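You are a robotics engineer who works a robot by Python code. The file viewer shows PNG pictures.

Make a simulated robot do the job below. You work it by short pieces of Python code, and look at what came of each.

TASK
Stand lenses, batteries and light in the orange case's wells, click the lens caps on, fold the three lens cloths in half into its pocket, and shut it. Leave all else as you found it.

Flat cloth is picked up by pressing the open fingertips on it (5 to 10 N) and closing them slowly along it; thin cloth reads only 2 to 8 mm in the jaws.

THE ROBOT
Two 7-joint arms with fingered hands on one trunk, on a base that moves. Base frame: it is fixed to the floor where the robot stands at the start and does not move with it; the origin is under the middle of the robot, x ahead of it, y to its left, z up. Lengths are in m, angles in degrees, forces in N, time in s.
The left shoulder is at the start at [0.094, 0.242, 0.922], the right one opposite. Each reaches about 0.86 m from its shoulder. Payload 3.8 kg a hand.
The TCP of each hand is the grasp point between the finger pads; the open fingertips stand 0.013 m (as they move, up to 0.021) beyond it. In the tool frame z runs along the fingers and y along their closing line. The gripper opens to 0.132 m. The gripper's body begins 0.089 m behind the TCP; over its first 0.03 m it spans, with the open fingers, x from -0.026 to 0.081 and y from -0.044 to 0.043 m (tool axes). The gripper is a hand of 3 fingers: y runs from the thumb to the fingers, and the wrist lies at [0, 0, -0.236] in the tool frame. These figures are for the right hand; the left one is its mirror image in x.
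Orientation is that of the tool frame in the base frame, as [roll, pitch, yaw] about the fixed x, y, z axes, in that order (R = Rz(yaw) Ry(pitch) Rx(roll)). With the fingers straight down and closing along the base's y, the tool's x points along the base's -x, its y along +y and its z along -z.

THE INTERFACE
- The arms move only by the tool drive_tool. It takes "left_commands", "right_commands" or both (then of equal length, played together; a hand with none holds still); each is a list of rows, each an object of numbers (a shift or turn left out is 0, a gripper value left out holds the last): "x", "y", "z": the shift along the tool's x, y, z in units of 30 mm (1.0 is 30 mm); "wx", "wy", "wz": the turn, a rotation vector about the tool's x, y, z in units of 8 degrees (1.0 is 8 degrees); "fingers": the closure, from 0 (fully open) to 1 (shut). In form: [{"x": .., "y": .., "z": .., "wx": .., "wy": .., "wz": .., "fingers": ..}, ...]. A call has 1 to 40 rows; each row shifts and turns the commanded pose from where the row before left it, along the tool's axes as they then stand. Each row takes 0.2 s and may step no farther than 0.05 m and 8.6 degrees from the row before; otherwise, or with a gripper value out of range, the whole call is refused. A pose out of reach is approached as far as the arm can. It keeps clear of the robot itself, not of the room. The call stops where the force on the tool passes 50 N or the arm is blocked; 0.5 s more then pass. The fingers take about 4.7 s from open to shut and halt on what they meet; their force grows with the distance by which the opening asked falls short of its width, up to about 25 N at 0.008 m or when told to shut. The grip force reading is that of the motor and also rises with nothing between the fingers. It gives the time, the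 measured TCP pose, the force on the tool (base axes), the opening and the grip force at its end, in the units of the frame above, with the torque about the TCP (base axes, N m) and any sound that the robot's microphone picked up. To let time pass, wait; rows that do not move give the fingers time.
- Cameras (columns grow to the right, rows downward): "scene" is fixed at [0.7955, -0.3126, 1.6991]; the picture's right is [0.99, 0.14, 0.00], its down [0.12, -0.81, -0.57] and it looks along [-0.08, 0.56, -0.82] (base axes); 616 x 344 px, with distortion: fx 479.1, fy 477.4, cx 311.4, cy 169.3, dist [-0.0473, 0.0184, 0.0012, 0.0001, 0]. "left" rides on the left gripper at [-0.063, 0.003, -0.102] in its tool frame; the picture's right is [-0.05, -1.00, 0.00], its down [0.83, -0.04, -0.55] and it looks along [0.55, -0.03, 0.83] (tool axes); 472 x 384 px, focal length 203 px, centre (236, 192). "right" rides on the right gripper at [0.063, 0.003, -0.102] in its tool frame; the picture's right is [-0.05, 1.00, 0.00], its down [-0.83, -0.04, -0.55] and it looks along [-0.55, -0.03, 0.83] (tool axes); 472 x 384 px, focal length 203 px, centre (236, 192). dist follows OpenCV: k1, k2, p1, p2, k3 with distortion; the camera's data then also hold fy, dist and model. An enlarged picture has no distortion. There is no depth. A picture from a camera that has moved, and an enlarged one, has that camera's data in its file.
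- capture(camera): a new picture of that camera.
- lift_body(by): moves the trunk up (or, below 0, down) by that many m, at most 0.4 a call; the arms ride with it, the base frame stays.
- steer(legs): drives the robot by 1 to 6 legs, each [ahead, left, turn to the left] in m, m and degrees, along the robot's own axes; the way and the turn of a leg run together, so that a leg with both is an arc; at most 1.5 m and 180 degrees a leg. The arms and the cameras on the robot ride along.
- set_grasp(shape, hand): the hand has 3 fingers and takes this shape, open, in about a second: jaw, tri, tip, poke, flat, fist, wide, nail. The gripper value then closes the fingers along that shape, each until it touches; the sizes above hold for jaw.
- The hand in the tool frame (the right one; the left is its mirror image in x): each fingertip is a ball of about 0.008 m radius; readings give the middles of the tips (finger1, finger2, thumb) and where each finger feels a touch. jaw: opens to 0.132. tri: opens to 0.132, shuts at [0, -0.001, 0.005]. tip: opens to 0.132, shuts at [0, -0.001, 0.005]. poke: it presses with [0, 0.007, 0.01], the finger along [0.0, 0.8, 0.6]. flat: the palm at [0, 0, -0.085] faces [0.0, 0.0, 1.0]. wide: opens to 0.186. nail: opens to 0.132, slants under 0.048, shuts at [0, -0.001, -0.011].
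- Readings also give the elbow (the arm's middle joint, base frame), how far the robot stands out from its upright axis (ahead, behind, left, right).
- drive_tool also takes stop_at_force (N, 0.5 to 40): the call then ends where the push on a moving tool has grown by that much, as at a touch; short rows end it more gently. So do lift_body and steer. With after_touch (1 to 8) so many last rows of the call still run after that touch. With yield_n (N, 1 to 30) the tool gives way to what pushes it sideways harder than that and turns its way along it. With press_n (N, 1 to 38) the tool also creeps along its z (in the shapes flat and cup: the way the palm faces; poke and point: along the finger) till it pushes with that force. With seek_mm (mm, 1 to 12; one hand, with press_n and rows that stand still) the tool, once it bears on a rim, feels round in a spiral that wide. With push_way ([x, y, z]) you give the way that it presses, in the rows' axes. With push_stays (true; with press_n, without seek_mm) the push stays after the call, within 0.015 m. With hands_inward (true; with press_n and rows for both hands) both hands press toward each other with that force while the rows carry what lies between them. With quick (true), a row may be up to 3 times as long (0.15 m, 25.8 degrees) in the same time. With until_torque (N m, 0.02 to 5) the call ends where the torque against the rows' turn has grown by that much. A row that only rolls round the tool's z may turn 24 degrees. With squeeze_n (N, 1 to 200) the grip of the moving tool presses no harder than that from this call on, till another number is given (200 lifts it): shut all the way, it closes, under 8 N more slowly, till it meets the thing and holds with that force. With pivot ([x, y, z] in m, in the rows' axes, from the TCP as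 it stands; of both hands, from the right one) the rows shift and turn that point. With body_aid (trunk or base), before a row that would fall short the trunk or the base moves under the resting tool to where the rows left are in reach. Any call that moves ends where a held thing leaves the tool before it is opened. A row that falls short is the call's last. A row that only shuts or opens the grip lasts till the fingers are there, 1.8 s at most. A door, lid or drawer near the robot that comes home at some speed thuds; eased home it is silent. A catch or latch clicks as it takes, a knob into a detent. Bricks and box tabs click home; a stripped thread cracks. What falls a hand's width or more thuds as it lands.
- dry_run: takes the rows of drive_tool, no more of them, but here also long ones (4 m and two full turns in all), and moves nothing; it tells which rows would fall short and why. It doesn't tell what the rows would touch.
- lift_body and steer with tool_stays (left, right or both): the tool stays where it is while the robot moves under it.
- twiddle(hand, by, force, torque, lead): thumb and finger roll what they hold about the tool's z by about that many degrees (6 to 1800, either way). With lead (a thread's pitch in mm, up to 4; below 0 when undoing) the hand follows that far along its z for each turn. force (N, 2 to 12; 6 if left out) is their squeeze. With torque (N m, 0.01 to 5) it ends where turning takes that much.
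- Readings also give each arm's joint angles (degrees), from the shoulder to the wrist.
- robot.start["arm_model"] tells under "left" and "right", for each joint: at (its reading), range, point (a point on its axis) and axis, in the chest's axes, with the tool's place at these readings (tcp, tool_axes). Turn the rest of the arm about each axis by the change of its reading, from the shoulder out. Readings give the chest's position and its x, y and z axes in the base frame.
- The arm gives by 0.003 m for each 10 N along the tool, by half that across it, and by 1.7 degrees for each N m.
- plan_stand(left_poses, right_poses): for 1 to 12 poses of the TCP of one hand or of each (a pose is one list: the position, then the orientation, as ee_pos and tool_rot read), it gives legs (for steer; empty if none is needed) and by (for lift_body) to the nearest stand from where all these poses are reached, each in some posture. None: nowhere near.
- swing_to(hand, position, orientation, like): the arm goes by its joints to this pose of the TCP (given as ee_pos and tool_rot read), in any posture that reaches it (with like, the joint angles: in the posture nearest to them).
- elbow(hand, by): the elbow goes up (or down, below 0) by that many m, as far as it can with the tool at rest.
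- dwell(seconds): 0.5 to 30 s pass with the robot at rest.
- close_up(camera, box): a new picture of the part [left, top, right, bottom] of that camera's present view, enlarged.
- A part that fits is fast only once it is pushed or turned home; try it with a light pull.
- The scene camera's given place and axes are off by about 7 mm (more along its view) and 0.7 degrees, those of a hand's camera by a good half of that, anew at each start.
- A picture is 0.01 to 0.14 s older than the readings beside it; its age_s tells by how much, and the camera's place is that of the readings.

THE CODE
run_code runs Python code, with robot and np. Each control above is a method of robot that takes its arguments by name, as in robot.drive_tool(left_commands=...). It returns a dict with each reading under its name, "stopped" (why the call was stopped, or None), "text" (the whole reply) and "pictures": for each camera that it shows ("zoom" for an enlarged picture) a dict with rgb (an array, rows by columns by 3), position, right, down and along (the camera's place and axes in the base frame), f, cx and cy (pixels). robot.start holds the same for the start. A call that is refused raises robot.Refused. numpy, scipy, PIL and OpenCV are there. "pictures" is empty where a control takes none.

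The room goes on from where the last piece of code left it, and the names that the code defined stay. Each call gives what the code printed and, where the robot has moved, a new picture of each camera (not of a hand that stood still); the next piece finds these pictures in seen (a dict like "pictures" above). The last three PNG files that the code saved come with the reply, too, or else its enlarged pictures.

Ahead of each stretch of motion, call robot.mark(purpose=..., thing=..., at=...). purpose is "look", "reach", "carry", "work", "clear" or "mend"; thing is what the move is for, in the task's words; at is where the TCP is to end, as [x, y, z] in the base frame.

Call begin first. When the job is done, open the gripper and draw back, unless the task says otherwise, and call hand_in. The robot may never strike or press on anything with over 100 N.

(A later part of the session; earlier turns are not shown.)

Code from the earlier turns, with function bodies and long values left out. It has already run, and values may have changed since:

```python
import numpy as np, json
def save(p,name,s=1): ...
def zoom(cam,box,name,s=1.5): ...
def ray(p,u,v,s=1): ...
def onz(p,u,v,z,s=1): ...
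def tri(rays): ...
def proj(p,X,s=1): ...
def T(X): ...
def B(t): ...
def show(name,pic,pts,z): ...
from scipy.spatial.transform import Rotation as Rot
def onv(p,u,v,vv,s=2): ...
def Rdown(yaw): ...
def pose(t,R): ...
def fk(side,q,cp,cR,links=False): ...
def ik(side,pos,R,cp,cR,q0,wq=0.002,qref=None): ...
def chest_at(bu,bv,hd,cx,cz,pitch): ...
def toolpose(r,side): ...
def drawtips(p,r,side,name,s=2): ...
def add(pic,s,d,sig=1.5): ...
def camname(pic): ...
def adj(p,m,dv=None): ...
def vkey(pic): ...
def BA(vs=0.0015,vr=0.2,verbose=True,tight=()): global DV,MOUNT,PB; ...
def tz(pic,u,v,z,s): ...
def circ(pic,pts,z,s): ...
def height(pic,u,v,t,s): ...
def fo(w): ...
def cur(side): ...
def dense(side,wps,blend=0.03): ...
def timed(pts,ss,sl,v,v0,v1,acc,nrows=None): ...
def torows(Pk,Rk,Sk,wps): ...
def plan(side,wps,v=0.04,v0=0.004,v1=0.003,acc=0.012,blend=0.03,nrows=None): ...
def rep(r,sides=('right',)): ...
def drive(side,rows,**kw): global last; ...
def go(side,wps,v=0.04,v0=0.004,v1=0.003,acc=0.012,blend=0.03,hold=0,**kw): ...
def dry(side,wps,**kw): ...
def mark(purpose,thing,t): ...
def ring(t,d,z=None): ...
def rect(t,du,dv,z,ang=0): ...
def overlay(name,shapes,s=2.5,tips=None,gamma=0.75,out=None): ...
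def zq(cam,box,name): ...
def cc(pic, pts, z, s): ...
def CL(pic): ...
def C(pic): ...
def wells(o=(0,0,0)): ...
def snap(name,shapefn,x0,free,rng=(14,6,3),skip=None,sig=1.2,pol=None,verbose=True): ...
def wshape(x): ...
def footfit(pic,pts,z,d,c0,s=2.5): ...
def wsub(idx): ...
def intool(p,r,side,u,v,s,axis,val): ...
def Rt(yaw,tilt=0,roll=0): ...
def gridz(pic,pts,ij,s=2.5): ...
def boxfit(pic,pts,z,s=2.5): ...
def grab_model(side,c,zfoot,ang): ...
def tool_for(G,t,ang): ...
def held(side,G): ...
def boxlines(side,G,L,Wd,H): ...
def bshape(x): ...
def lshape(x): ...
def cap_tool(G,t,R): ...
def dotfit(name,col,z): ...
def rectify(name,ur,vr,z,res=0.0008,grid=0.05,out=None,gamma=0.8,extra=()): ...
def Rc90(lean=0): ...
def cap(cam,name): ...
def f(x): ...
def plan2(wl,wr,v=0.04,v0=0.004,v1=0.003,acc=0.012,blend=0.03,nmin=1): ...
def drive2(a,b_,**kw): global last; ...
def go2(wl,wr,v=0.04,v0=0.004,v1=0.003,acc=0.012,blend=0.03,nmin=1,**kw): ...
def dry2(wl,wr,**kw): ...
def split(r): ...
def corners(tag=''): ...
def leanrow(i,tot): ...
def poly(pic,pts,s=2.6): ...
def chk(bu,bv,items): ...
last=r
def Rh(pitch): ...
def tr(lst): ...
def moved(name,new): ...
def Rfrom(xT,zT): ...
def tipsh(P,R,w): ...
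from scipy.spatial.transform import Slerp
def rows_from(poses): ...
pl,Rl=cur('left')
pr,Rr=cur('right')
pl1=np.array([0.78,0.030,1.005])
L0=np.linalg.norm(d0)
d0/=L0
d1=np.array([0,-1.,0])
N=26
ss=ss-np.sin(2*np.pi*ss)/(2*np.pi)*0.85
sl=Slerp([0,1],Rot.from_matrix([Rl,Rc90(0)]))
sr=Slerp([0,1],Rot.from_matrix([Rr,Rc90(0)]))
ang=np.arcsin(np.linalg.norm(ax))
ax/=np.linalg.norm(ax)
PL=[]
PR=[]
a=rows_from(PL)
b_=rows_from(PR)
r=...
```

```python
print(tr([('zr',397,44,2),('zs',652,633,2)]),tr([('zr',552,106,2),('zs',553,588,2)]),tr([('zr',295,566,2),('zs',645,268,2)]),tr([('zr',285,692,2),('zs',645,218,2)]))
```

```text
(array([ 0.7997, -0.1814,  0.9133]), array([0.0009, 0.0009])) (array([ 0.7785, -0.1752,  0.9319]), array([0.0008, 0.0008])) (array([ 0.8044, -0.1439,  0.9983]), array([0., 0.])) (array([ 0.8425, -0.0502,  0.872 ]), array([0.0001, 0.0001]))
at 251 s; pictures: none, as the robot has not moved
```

```python
wl=[((0.89,0.027,0.992),Rc90(11)),((1.0,0.026,0.958),Rc90(24))]
wr=[((0.89,-0.125,0.976),Rc90(11)),((1.0,-0.125,0.936),Rc90(24))]
if dry2(wl,wr,v=0.014,v0=0.002,v1=0.002,acc=0.0015):
    mark('carry','teal lens cloth',wr[-1][0])
    r=go2(wl,wr,v=0.014,v0=0.002,v1=0.002,acc=0.0015)
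    cap('scene','s1');cap('left','l1');cap('right','r1')
    overlay('s1',[],s=2.2);overlay('l1',[],s=2);overlay('r1',[],s=2)
```

```text
24 every row is in reach
left 
left t 255.8 T [1.     0.0265 0.9579] yaw 90.3 z [ 0.402 -0.003 -0.916] F [-0.3 -0.1 -0.6] w 0.0014 g 19.7 q [120.5, 7.1, -90.2, 42.5, -91.5, 72.1, 63.2]
right t 255.8 T [ 0.9996 -0.1253  0.9358] yaw 90.2 z [ 0.402 -0.    -0.916] F [ 0.2  0.3 -0.5] w 0.0053 g 20.2 q [77.8, 64.3, -46.9, 91.1, 67.1, -81.5, -138.8]
  stopped: None {"left joints allow a turn about the tool's z of": [230.0, -110.0], "right joints allow a turn about the tool's z of": [360.0, -30.0], 'stops so far': 1}
at 256 s; pictures: scene, right, left, s1.png, l1.png, r1.png
```

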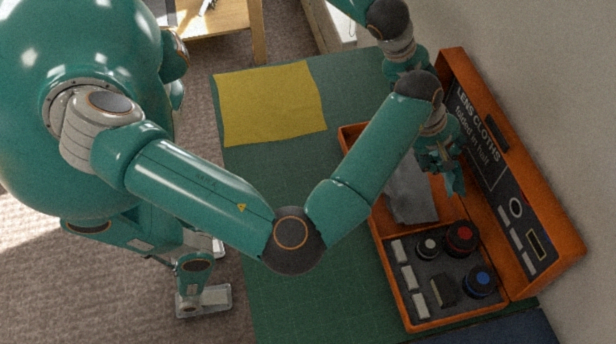

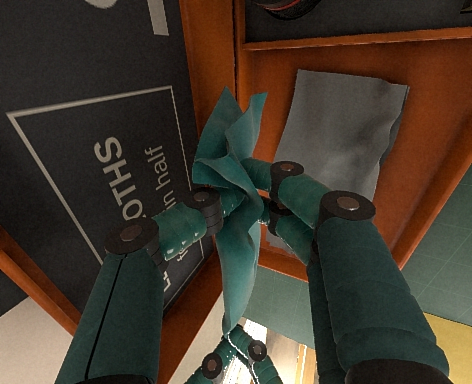

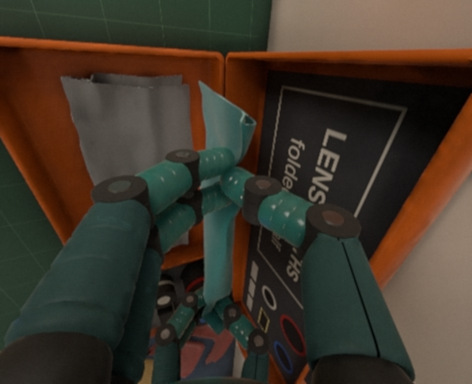

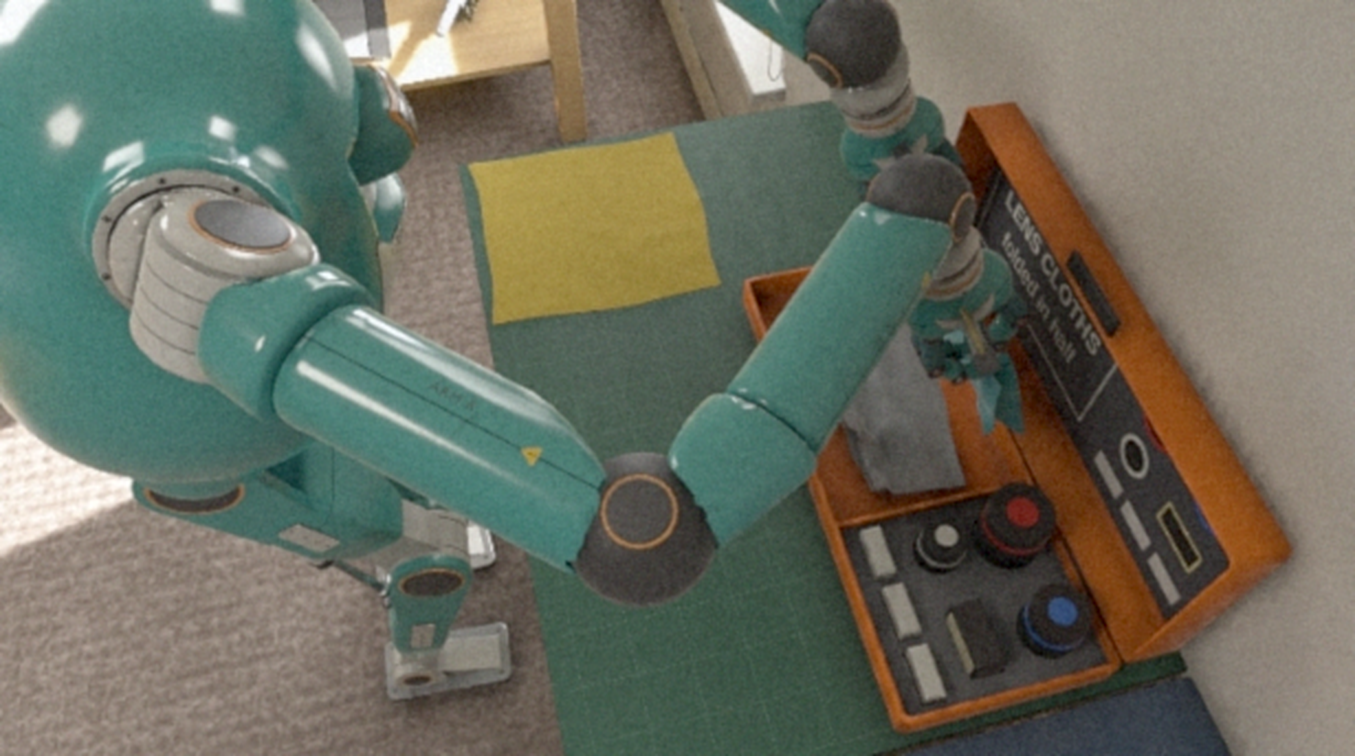

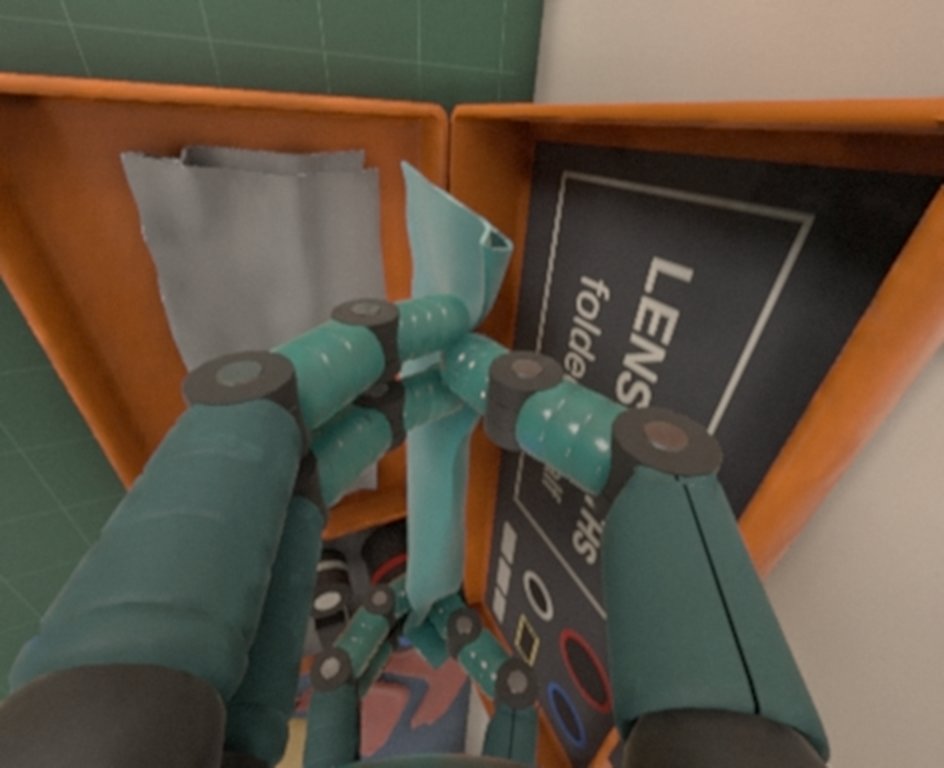

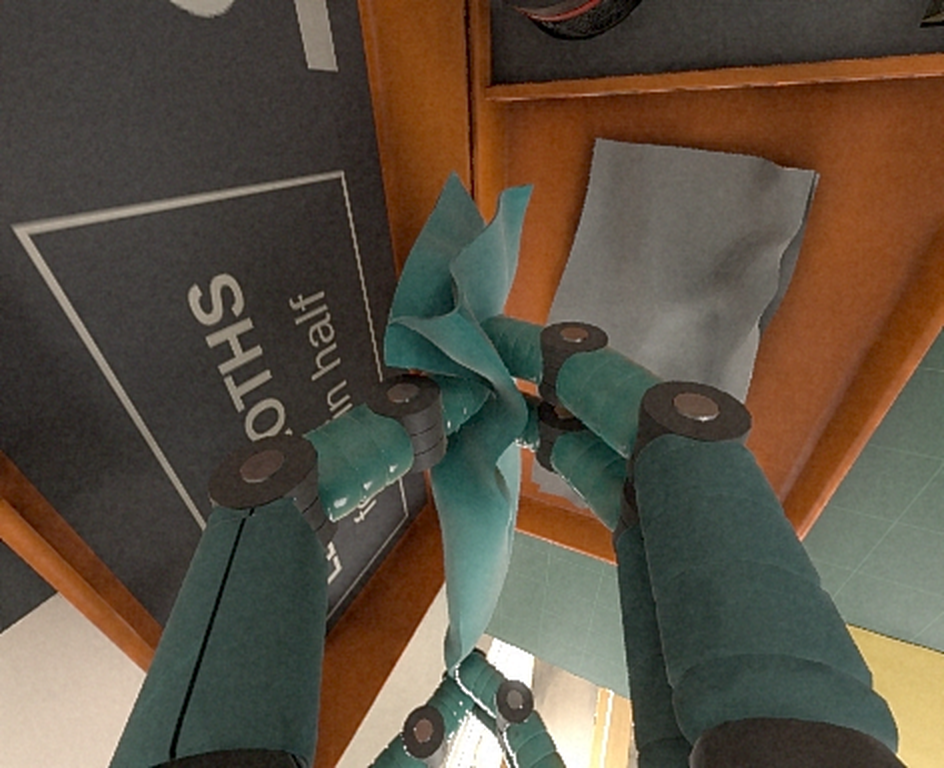

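```python
zq('scene',[425,150,485,215],'zs');overlay('zs',[],s=2,gamma=0.6)
print(tr([('r1',455,172,2),('s1',1020,436,2.2)]),tr([('r1',532,185,2),('s1',985,436,2.2)]))
for z in (0.83,0.845): print(tz('l1',403,162,z,2))
```

```text
(array([ 1.045 , -0.1705,  0.8479]), array([0.0001, 0.0001])) (array([ 1.0073, -0.1678,  0.8593]), array([0.0005, 0.0005]))
[1.0205 0.0649 0.83  ]
[1.0163 0.0664 0.845 ]
at 256 s; pictures: zs.png
```

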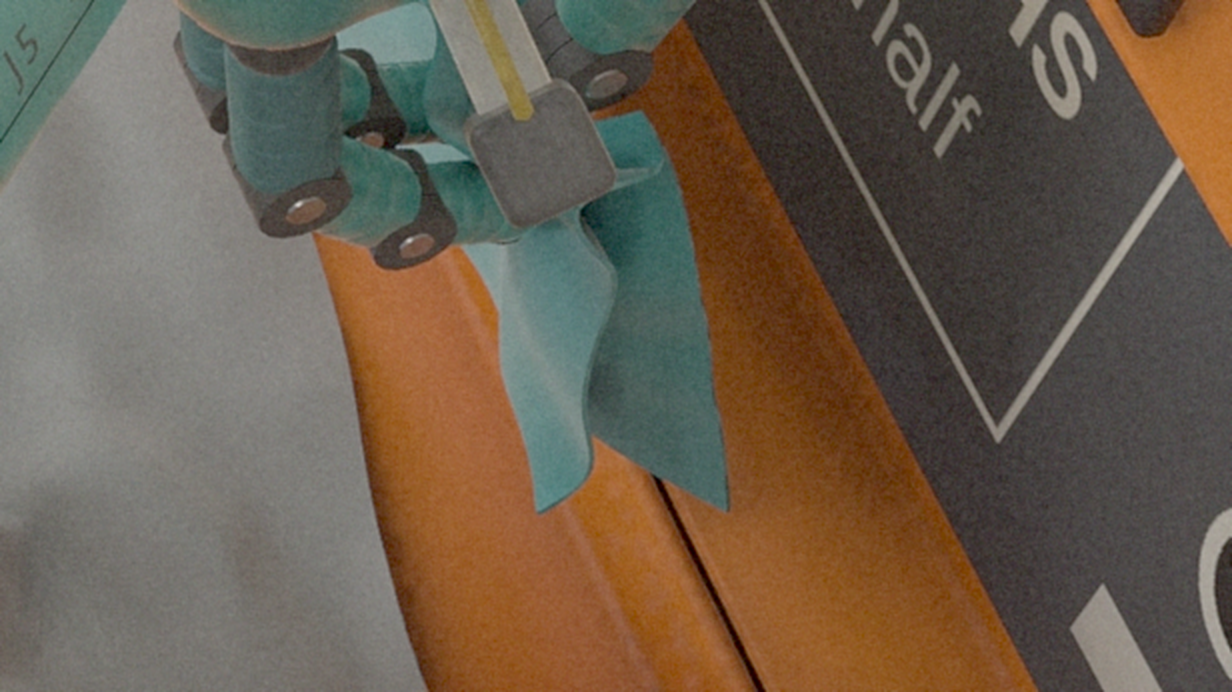

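```python
wl=[((0.988,0.026,0.934),Rc90(24)),((0.98,0.026,0.897),Rc90(24)),((0.94,0.026,0.845),Rc90(19)),((0.902,0.026,0.821),Rc90(13))]
wr=[((0.98,-0.126,0.912),Rc90(24)),((0.976,-0.126,0.874),Rc90(24)),((0.949,-0.127,0.836),Rc90(19)),((0.918,-0.127,0.819),Rc90(13))]
if dry2(wl,wr,v=0.01,v0=0.002,v1=0.002,acc=0.002,blend=0.015):
    mark('carry','teal lens cloth',wr[-1][0])
    r=go2(wl,wr,v=0.01,v0=0.002,v1=0.002,acc=0.002,blend=0.015)
    cap('scene','s1');cap('left','l1');cap('right','r1')
    overlay('s1',[],s=2.2);overlay('l1',[],s=2);overlay('r1',[],s=2)
```

```text
21 every row is in reach
left 
left t 260.8 T [0.9025 0.0264 0.8212] yaw 89.8 z [ 0.23   0.006 -0.973] F [ 0.1  0.1 -0.2] w 0.0014 g 19.9 q [110.4, 8.2, -94.4, 60.0, -93.7, 68.7, 77.4]
right t 260.8 T [ 0.9187 -0.1262  0.8188] yaw 89.8 z [ 0.228  0.001 -0.974] F [-0.1  0.   0.2] w 0.0053 g 19.7 q [65.8, 65.3, -50.3, 98.7, 67.0, -78.9, -133.6]
  stopped: None {"left joints allow a turn about the tool's z of": [250.0, -90.0], "right joints allow a turn about the tool's z of": [340.0, -40.0], 'stops so far': 1}
at 261 s; pictures: scene, right, left, s1.png, l1.png, r1.png
```

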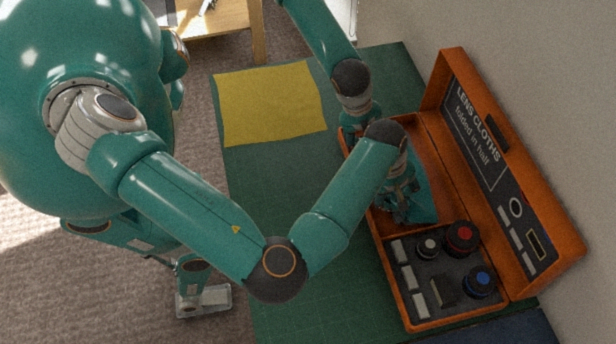

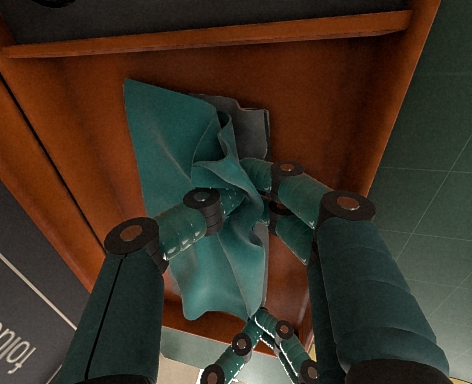

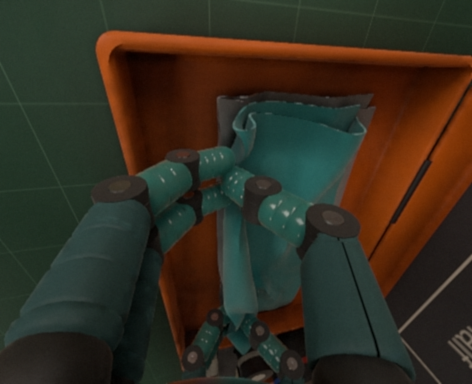

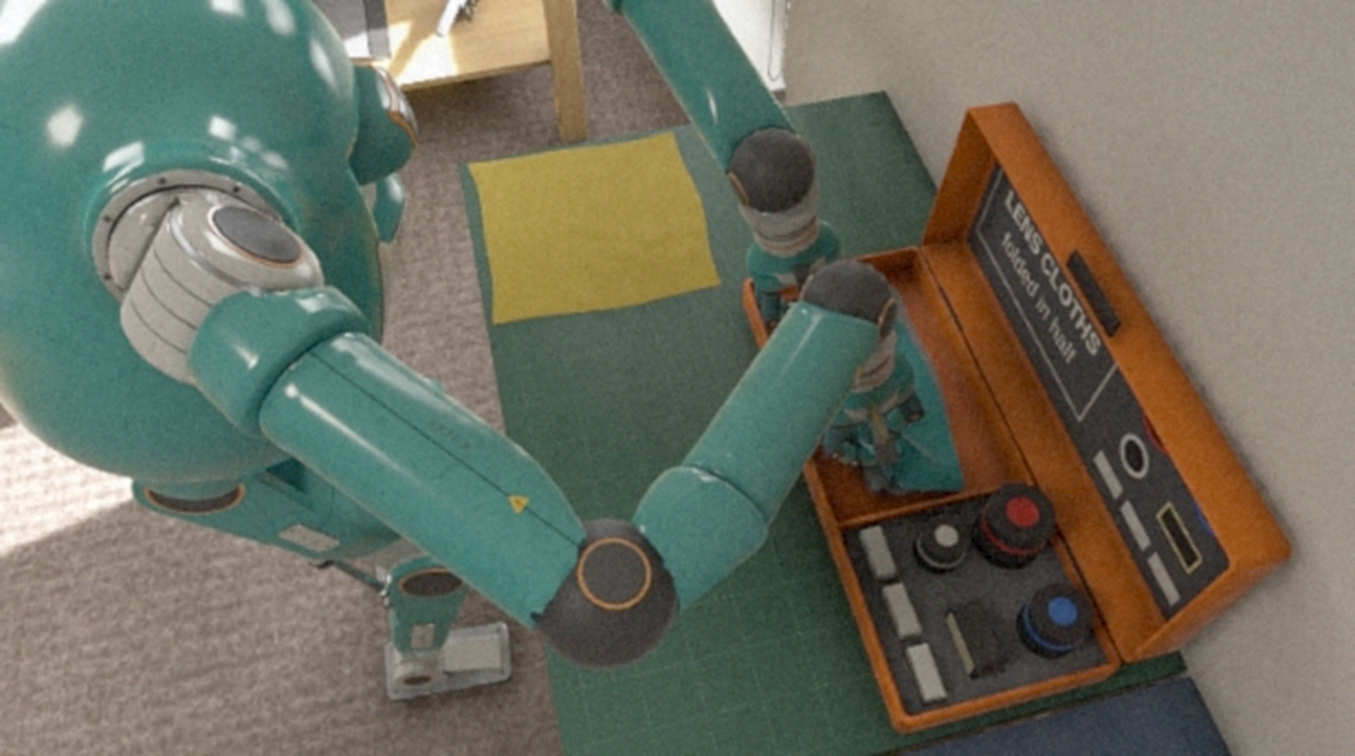

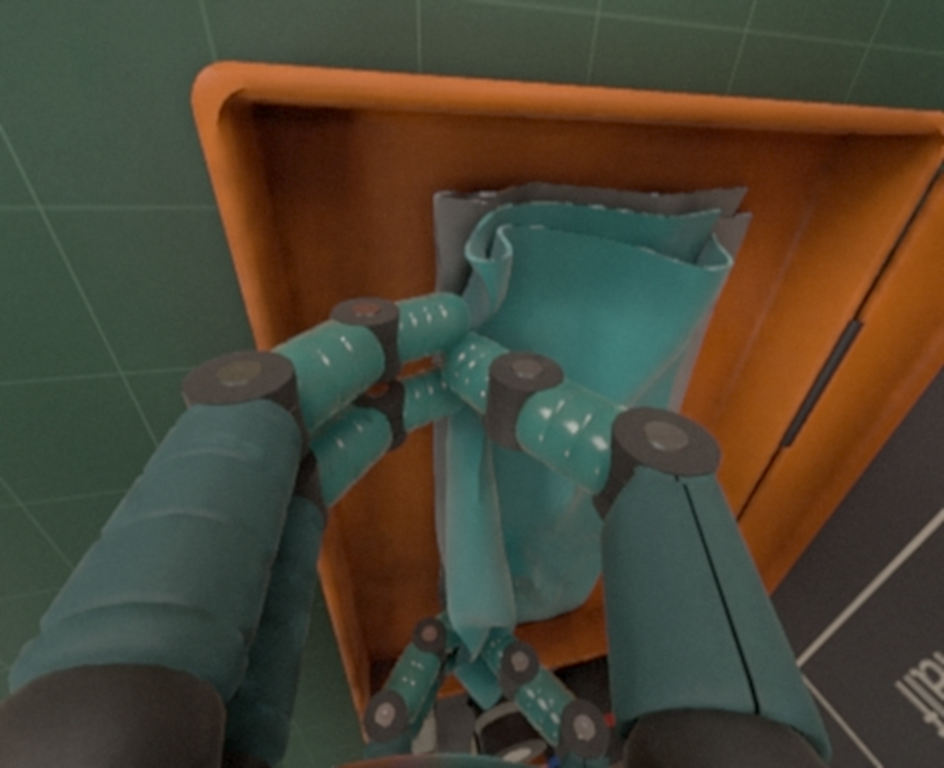

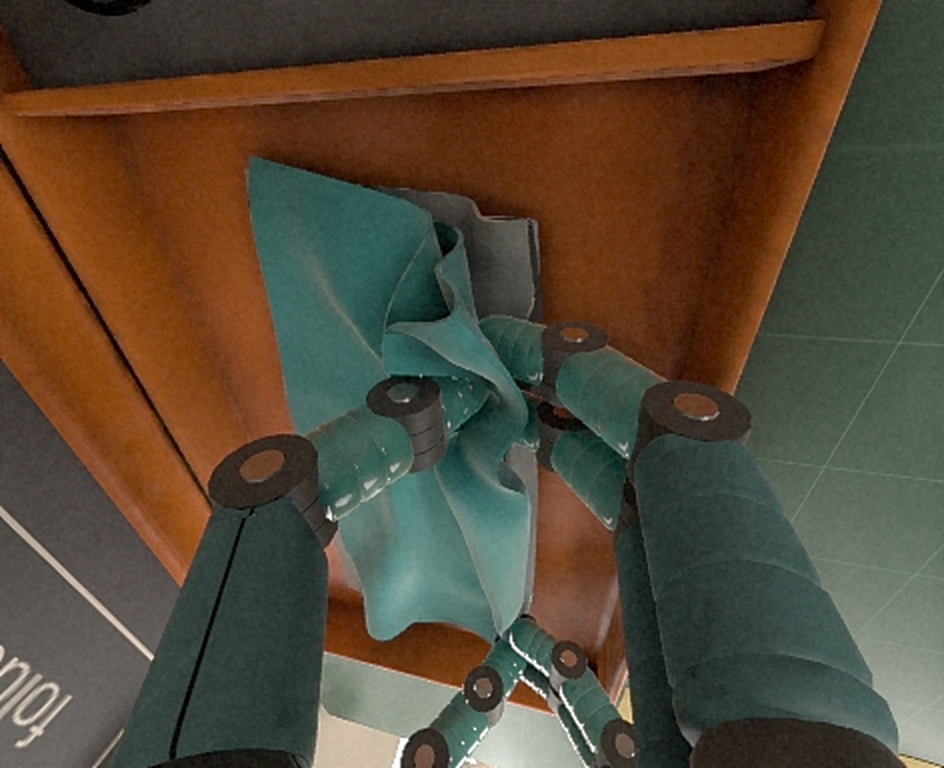

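```python
zq('left',[205,80,385,230],'zl');zq('right',[110,65,290,250],'zr');zq('right',[140,200,290,340],'zr2')
for n in('zl','zr','zr2'):overlay(n,[],s=2,gamma=0.55)
```

```text
at 261 s; pictures: zl.png, zr.png, zr2.png
```

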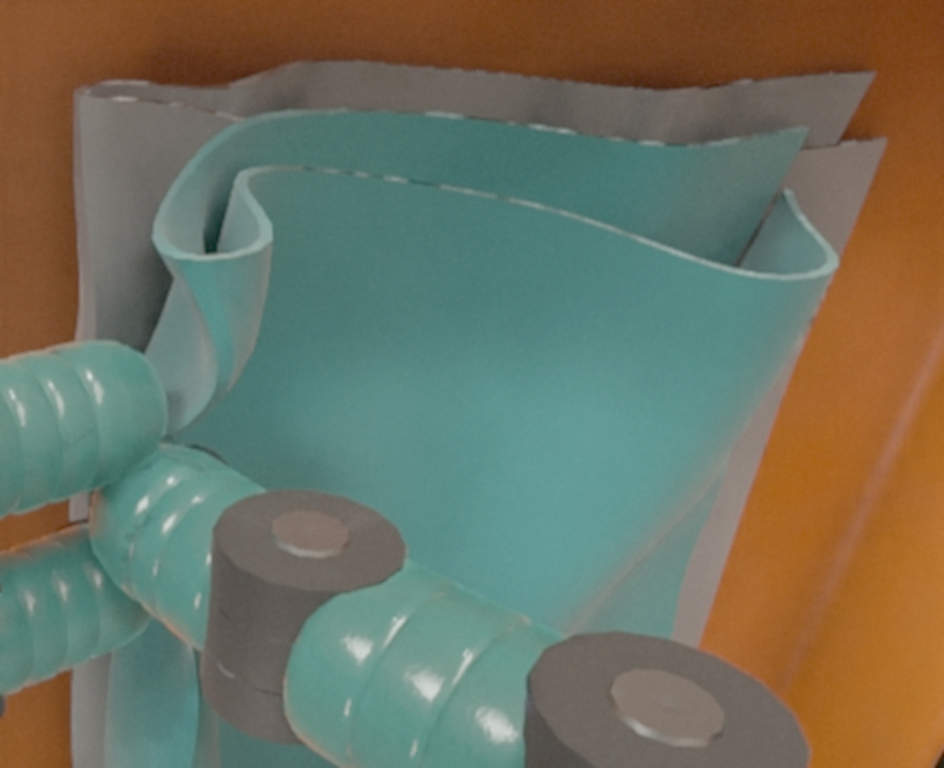

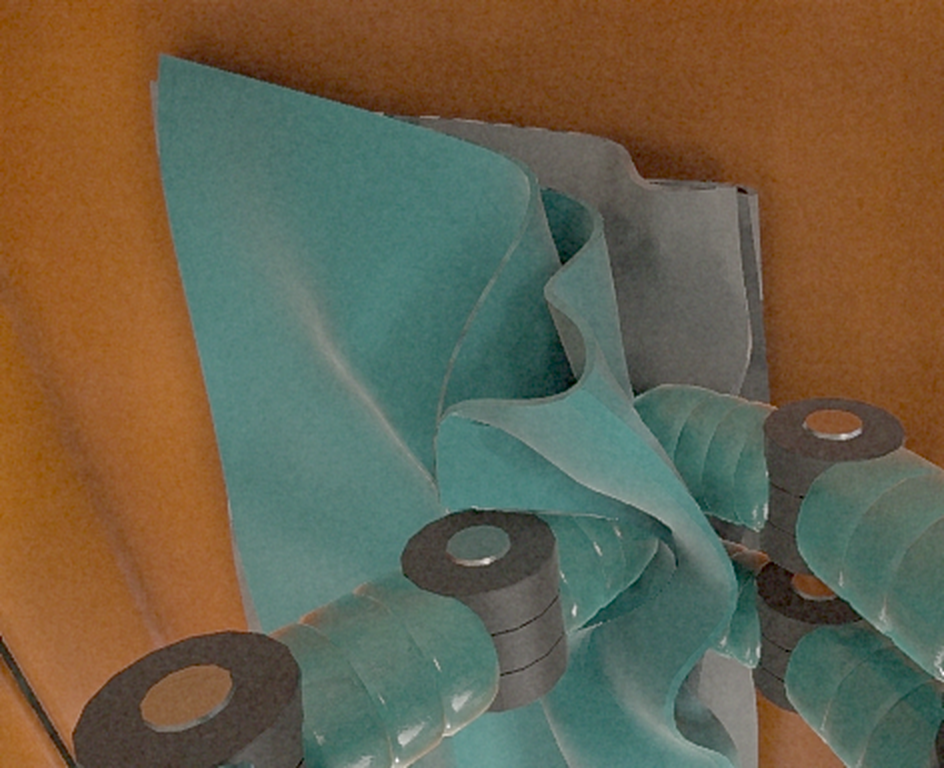

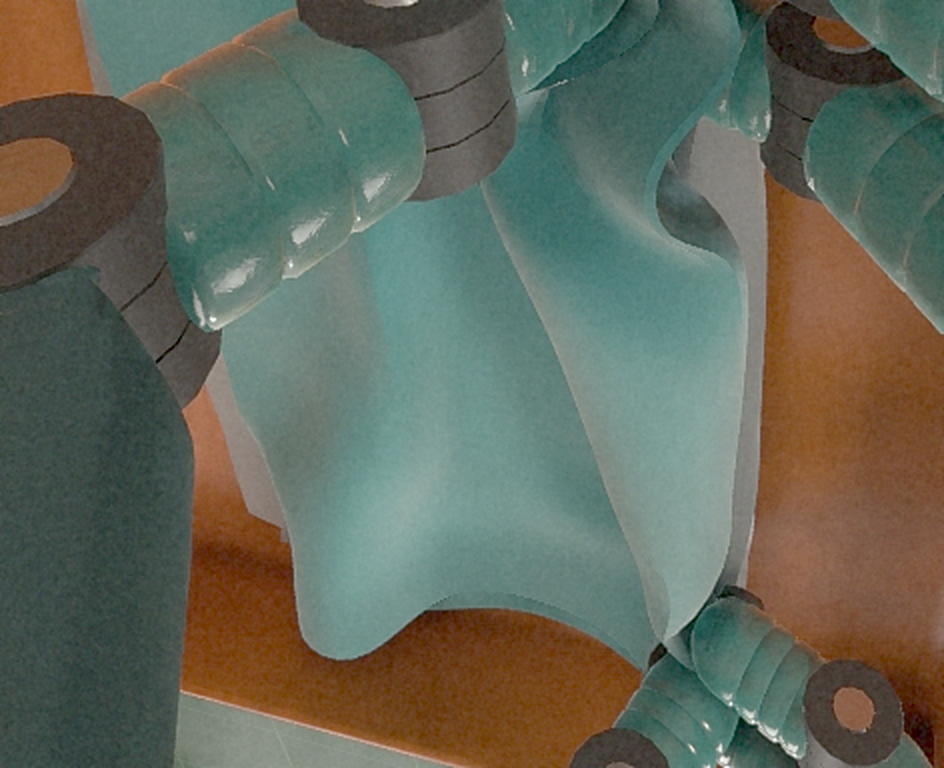

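```python
wl=[((0.887,0.028,0.825),Rc90(9))]
wr=[((0.897,-0.128,0.823),Rc90(16))]
mark('carry','teal lens cloth',wr[-1][0])
r=go2(wl,wr,v=0.005,v0=0.002,v1=0.002,acc=0.002,nmin=6)
zq('left',[205,80,385,230],'zl');zq('right',[90,65,290,250],'zr')
for n in('zl','zr'):overlay(n,[],s=2,gamma=0.55)
```

```text
left t 262.5 T [0.8861 0.0279 0.825 ] yaw 90.1 z [ 0.151 -0.005 -0.988] F [ 0.4 -0.1  0. ] w 0.0012 g 19.6 q [109.9, 9.3, -92.4, 60.9, -90.2, 70.6, 75.8]
right t 262.5 T [ 0.8965 -0.1277  0.8234] yaw 89.9 z [ 0.274 -0.004 -0.962] F [0.5 0.2 0.2] w 0.0053 g 20.6 q [63.3, 69.6, -50.6, 106.8, 64.9, -76.6, -128.6]
  stopped: None {"left joints allow a turn about the tool's z of": [240.0, -90.0], "right joints allow a turn about the tool's z of": [340.0, -40.0], 'stops so far': 1}
at 262 s; pictures: scene, right, left, zl.png, zr.png
```

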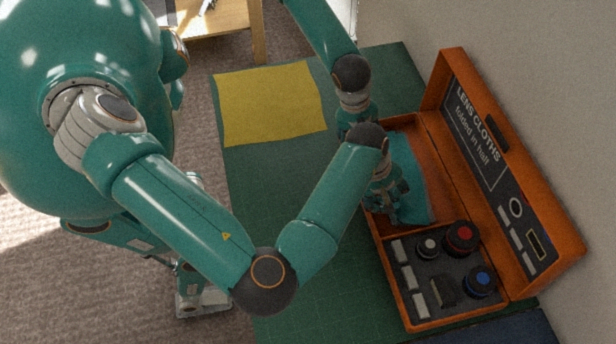

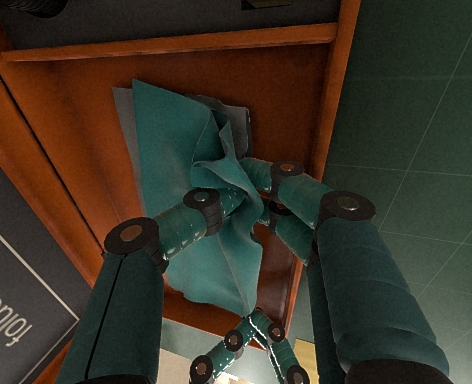

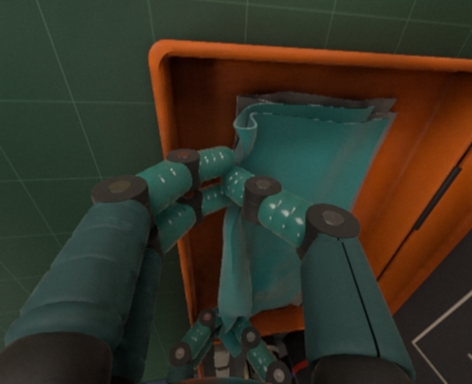

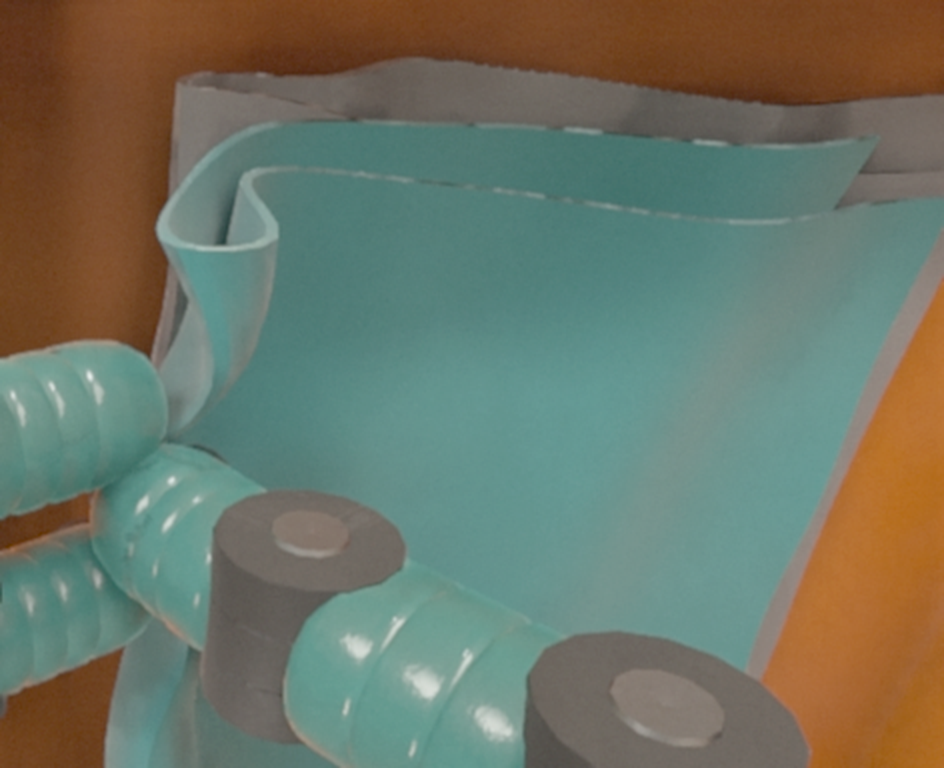

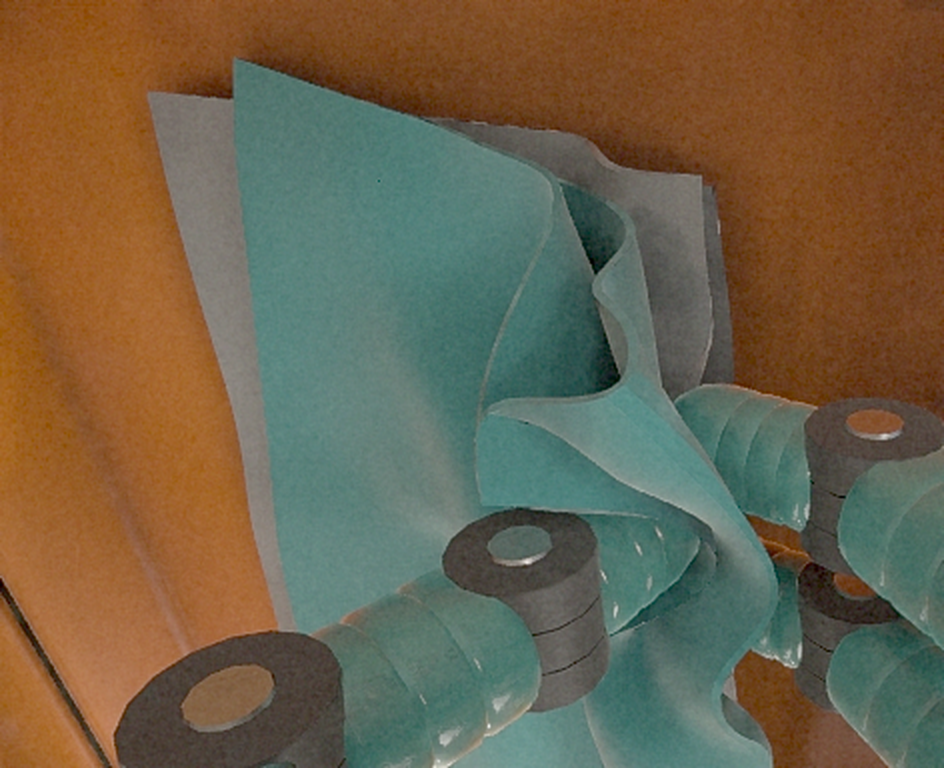

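```python
PL=[(np.array(p),Rc90(l)) for p,l in [((0.8861,0.0279,0.825),9),((0.887,0.028,0.826),8),((0.888,0.028,0.827),7),((0.888,0.028,0.828),6),((0.888,0.028,0.831),5),((0.887,0.028,0.836),4),((0.884,0.029,0.843),3),((0.879,0.031,0.851),2),((0.872,0.034,0.86),1),((0.863,0.038,0.87),0),((0.853,0.043,0.88),0),((0.845,0.047,0.888),0)]]
PR=[(np.array(p),Rc90(l)) for p,l in [((0.8965,-0.1277,0.8234),16),((0.896,-0.128,0.824),15),((0.896,-0.128,0.825),13),((0.895,-0.128,0.827),11),((0.894,-0.128,0.830),9),((0.890,-0.128,0.836),7),((0.884,-0.128,0.842),5),((0.876,-0.128,0.847),3),((0.866,-0.128,0.853),1),((0.856,-0.127,0.863),0),((0.848,-0.124,0.876),0),((0.843,-0.120,0.888),0)]]
PL[0]=cur('left');PR[0]=cur('right')
a=rows_from(PL);b_=rows_from(PR)
for i,(x,y) in enumerate(zip(a,b_)):
    x['fingers']=fo([0.012,0.012,0.013,0.014,0.016,0.02,0.025,0.03,0.035,0.04,0.045][i]);y['fingers']=fo([0.012,0.016,0.02,0.022,0.025,0.029,0.033,0.037,0.041,0.045,0.049][i])
mark('clear','teal lens cloth',PR[-1][0])
r=drive2(a,b_)
cap('scene','s1');cap('left','l1');cap('right','r1')
overlay('s1',[],s=2.2);overlay('l1',[],s=2);overlay('r1',[],s=2)
```

```text
left t 265.1 T [0.8449 0.0478 0.8876] yaw 89.9 z [ 0.007  0.003 -1.   ] F [ 0.   0.1 -0.1] w 0.0446 g 0.1 q [113.6, 16.6, -86.8, 70.8, -81.5, 79.3, 76.6]
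right t 265.1 T [ 0.8437 -0.1208  0.8876] yaw 90.3 z [-0.002 -0.002 -1.   ] F [ 0.   0.  -0.4] w 0.0478 g 0.0 q [71.2, 71.2, -48.0, 106.8, 84.3, -94.0, -130.3]
  stopped: None {"left joints allow a turn about the tool's z of": [240.0, -100.0], "right joints allow a turn about the tool's z of": [300.0, -40.0], 'stops so far': 1}
at 265 s; pictures: scene, right, left, s1.png, l1.png, r1.png
```

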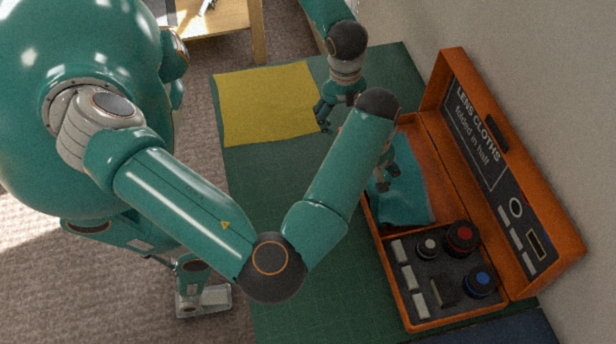

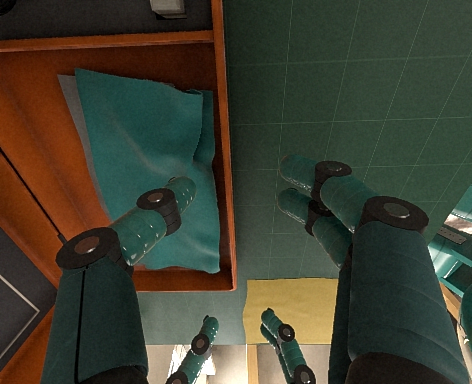

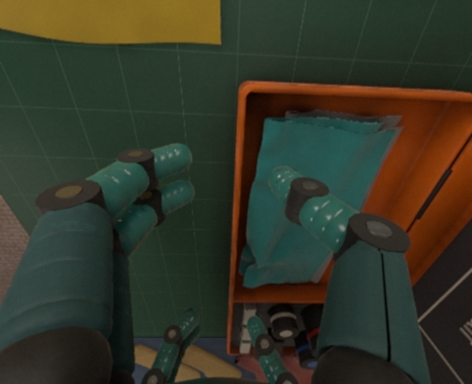

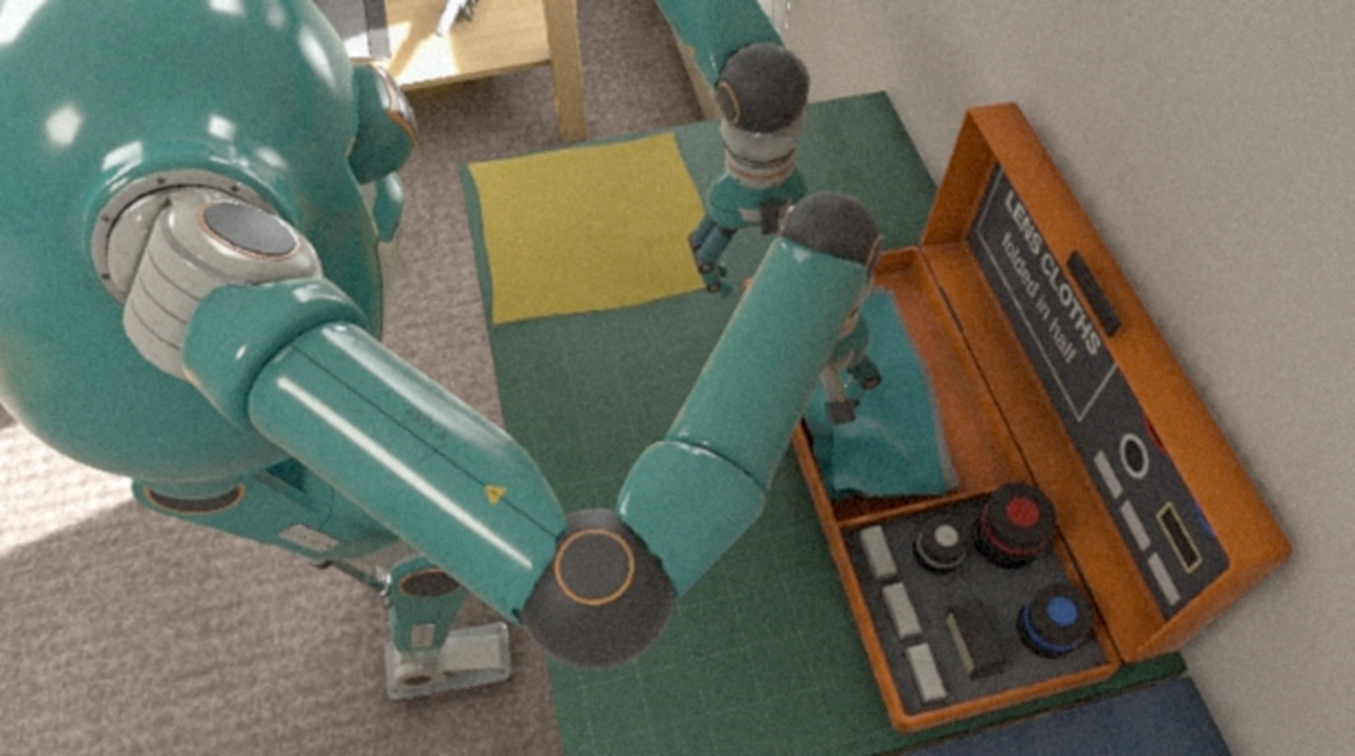

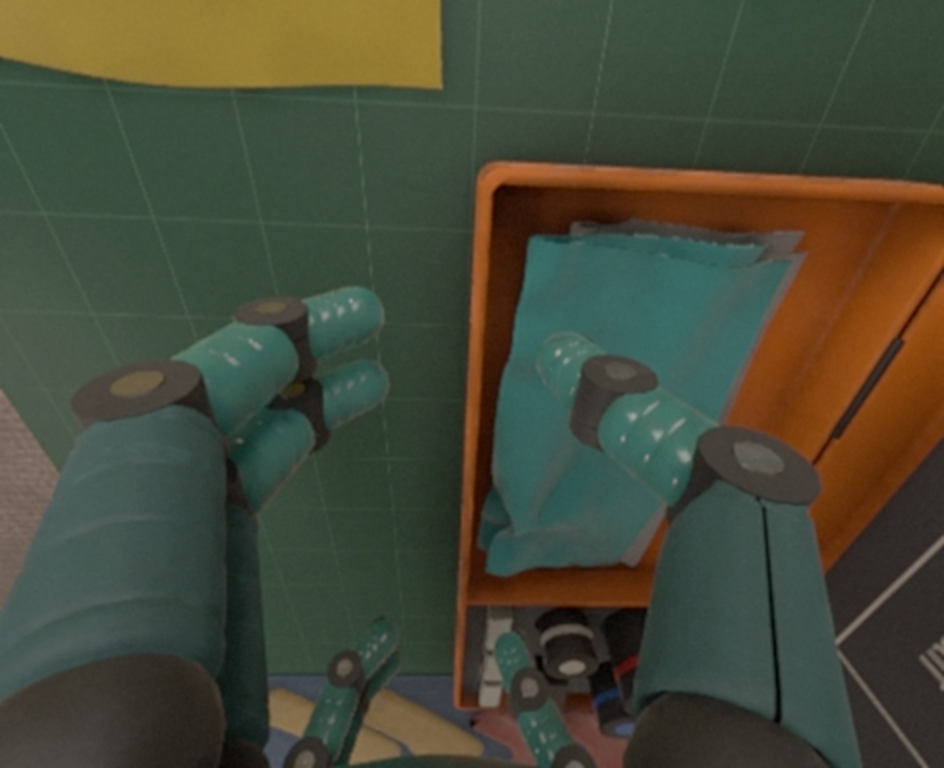

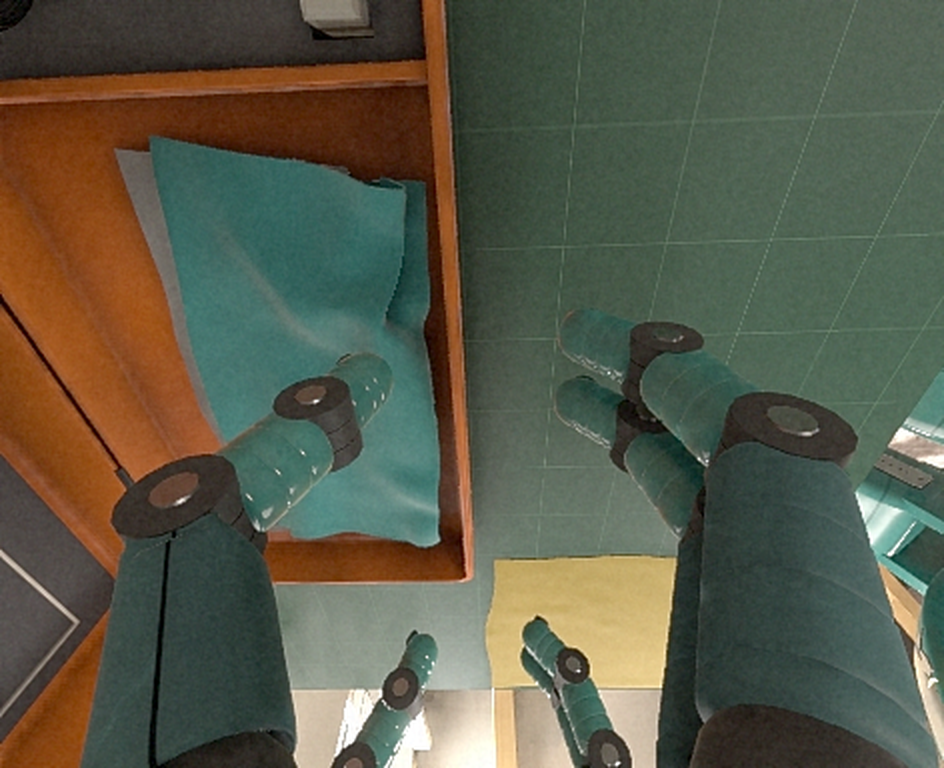

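```python
zq('right',[50,55,240,200],'zr');overlay('zr',[],s=2,gamma=0.6)
zq('scene',[200,50,340,155],'zs');overlay('zs',[],s=2,gamma=0.8)
print('teal', [tz('r1',x,y,0.80,2) for x,y in((152,138),(425,182))],[tz('l1',x,y,0.80,2) for x,y in((530,237),(765,245),(800,255))])
print('yellow', [tz('s1',x,y,0.787,2.2) for x,y in((469,163),(673,133),(719,285),(494,323))], tz('l1',442,89,0.787,2))
```

```text
teal [array([ 0.967 , -0.1837,  0.8   ]), array([ 0.8618, -0.164 ,  0.8   ])] [array([0.874 , 0.0632, 0.8   ]), array([0.982 , 0.0638, 0.8   ]), array([1.0004, 0.0599, 0.8   ])]
yellow [array([0.5902, 0.3822, 0.787 ]), array([0.8426, 0.3709, 0.787 ]), array([0.8338, 0.1223, 0.787 ]), array([0.5844, 0.1317, 0.787 ])] [0.8339 0.116  0.787 ]
at 265 s; pictures: zr.png, zs.png
```

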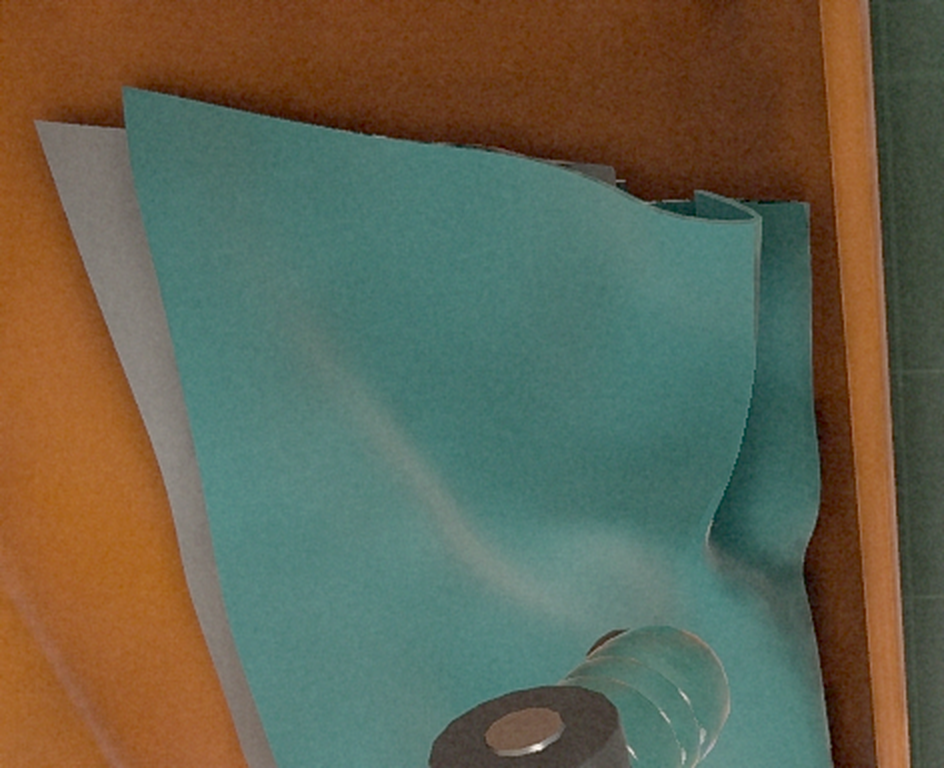

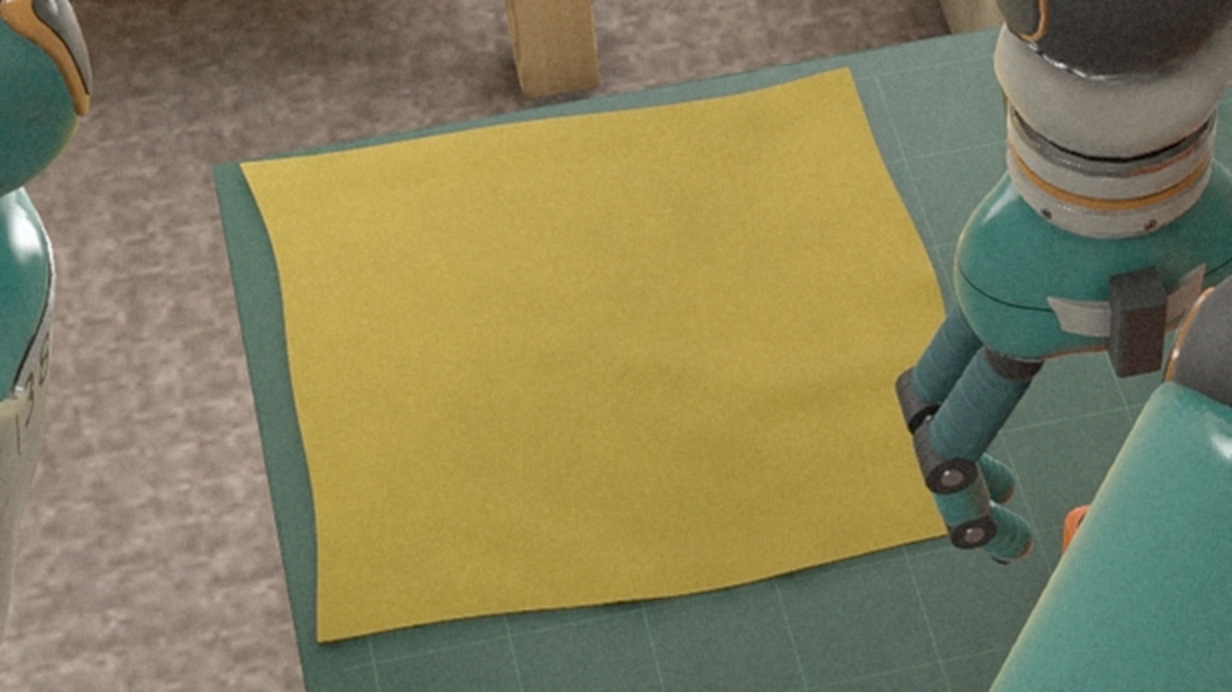

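```python
wl=[((0.76,0.24,0.895),Rc90(0),fo(0.06)),((0.716,0.328,0.845),Rc90(-0.7),fo(0.06))]
wr=[((0.76,0.07,0.895),Rc90(0),fo(0.06)),((0.711,0.158,0.845),Rc90(-0.7),fo(0.06))]
if dry2(wl,wr,v=0.04):
    mark('reach','yellow lens cloth',wr[-1][0])
    r=go2(wl,wr,v=0.04,blend=0.04)
    cap('scene','s1');cap('left','l1');cap('right','r1')
    overlay('l1',[],s=2);overlay('r1',[],s=2)
```

```text
11 every row is in reach
left 
left t 267.8 T [0.7151 0.3267 0.8453] yaw 90.2 z [-0.019 -0.    -1.   ] F [ 0.2 -0.2 -0.2] w 0.0595 g 0.1 q [103.2, 67.8, -95.7, 132.7, -96.0, 68.9, 87.3]
right t 267.8 T [0.7113 0.1584 0.8462] yaw 89.8 z [-0.005  0.007 -1.   ] F [0.2 0.  0. ] w 0.0595 g 0.0 q [84.5, 32.7, -66.5, 117.9, 74.6, -98.0, -80.1]
  stopped: None {"left joints allow a turn about the tool's z of": [260.0, -80.0], "right joints allow a turn about the tool's z of": [260.0, -90.0], 'stops so far': 1}
at 268 s; pictures: scene, right, left, l1.png, r1.png
```

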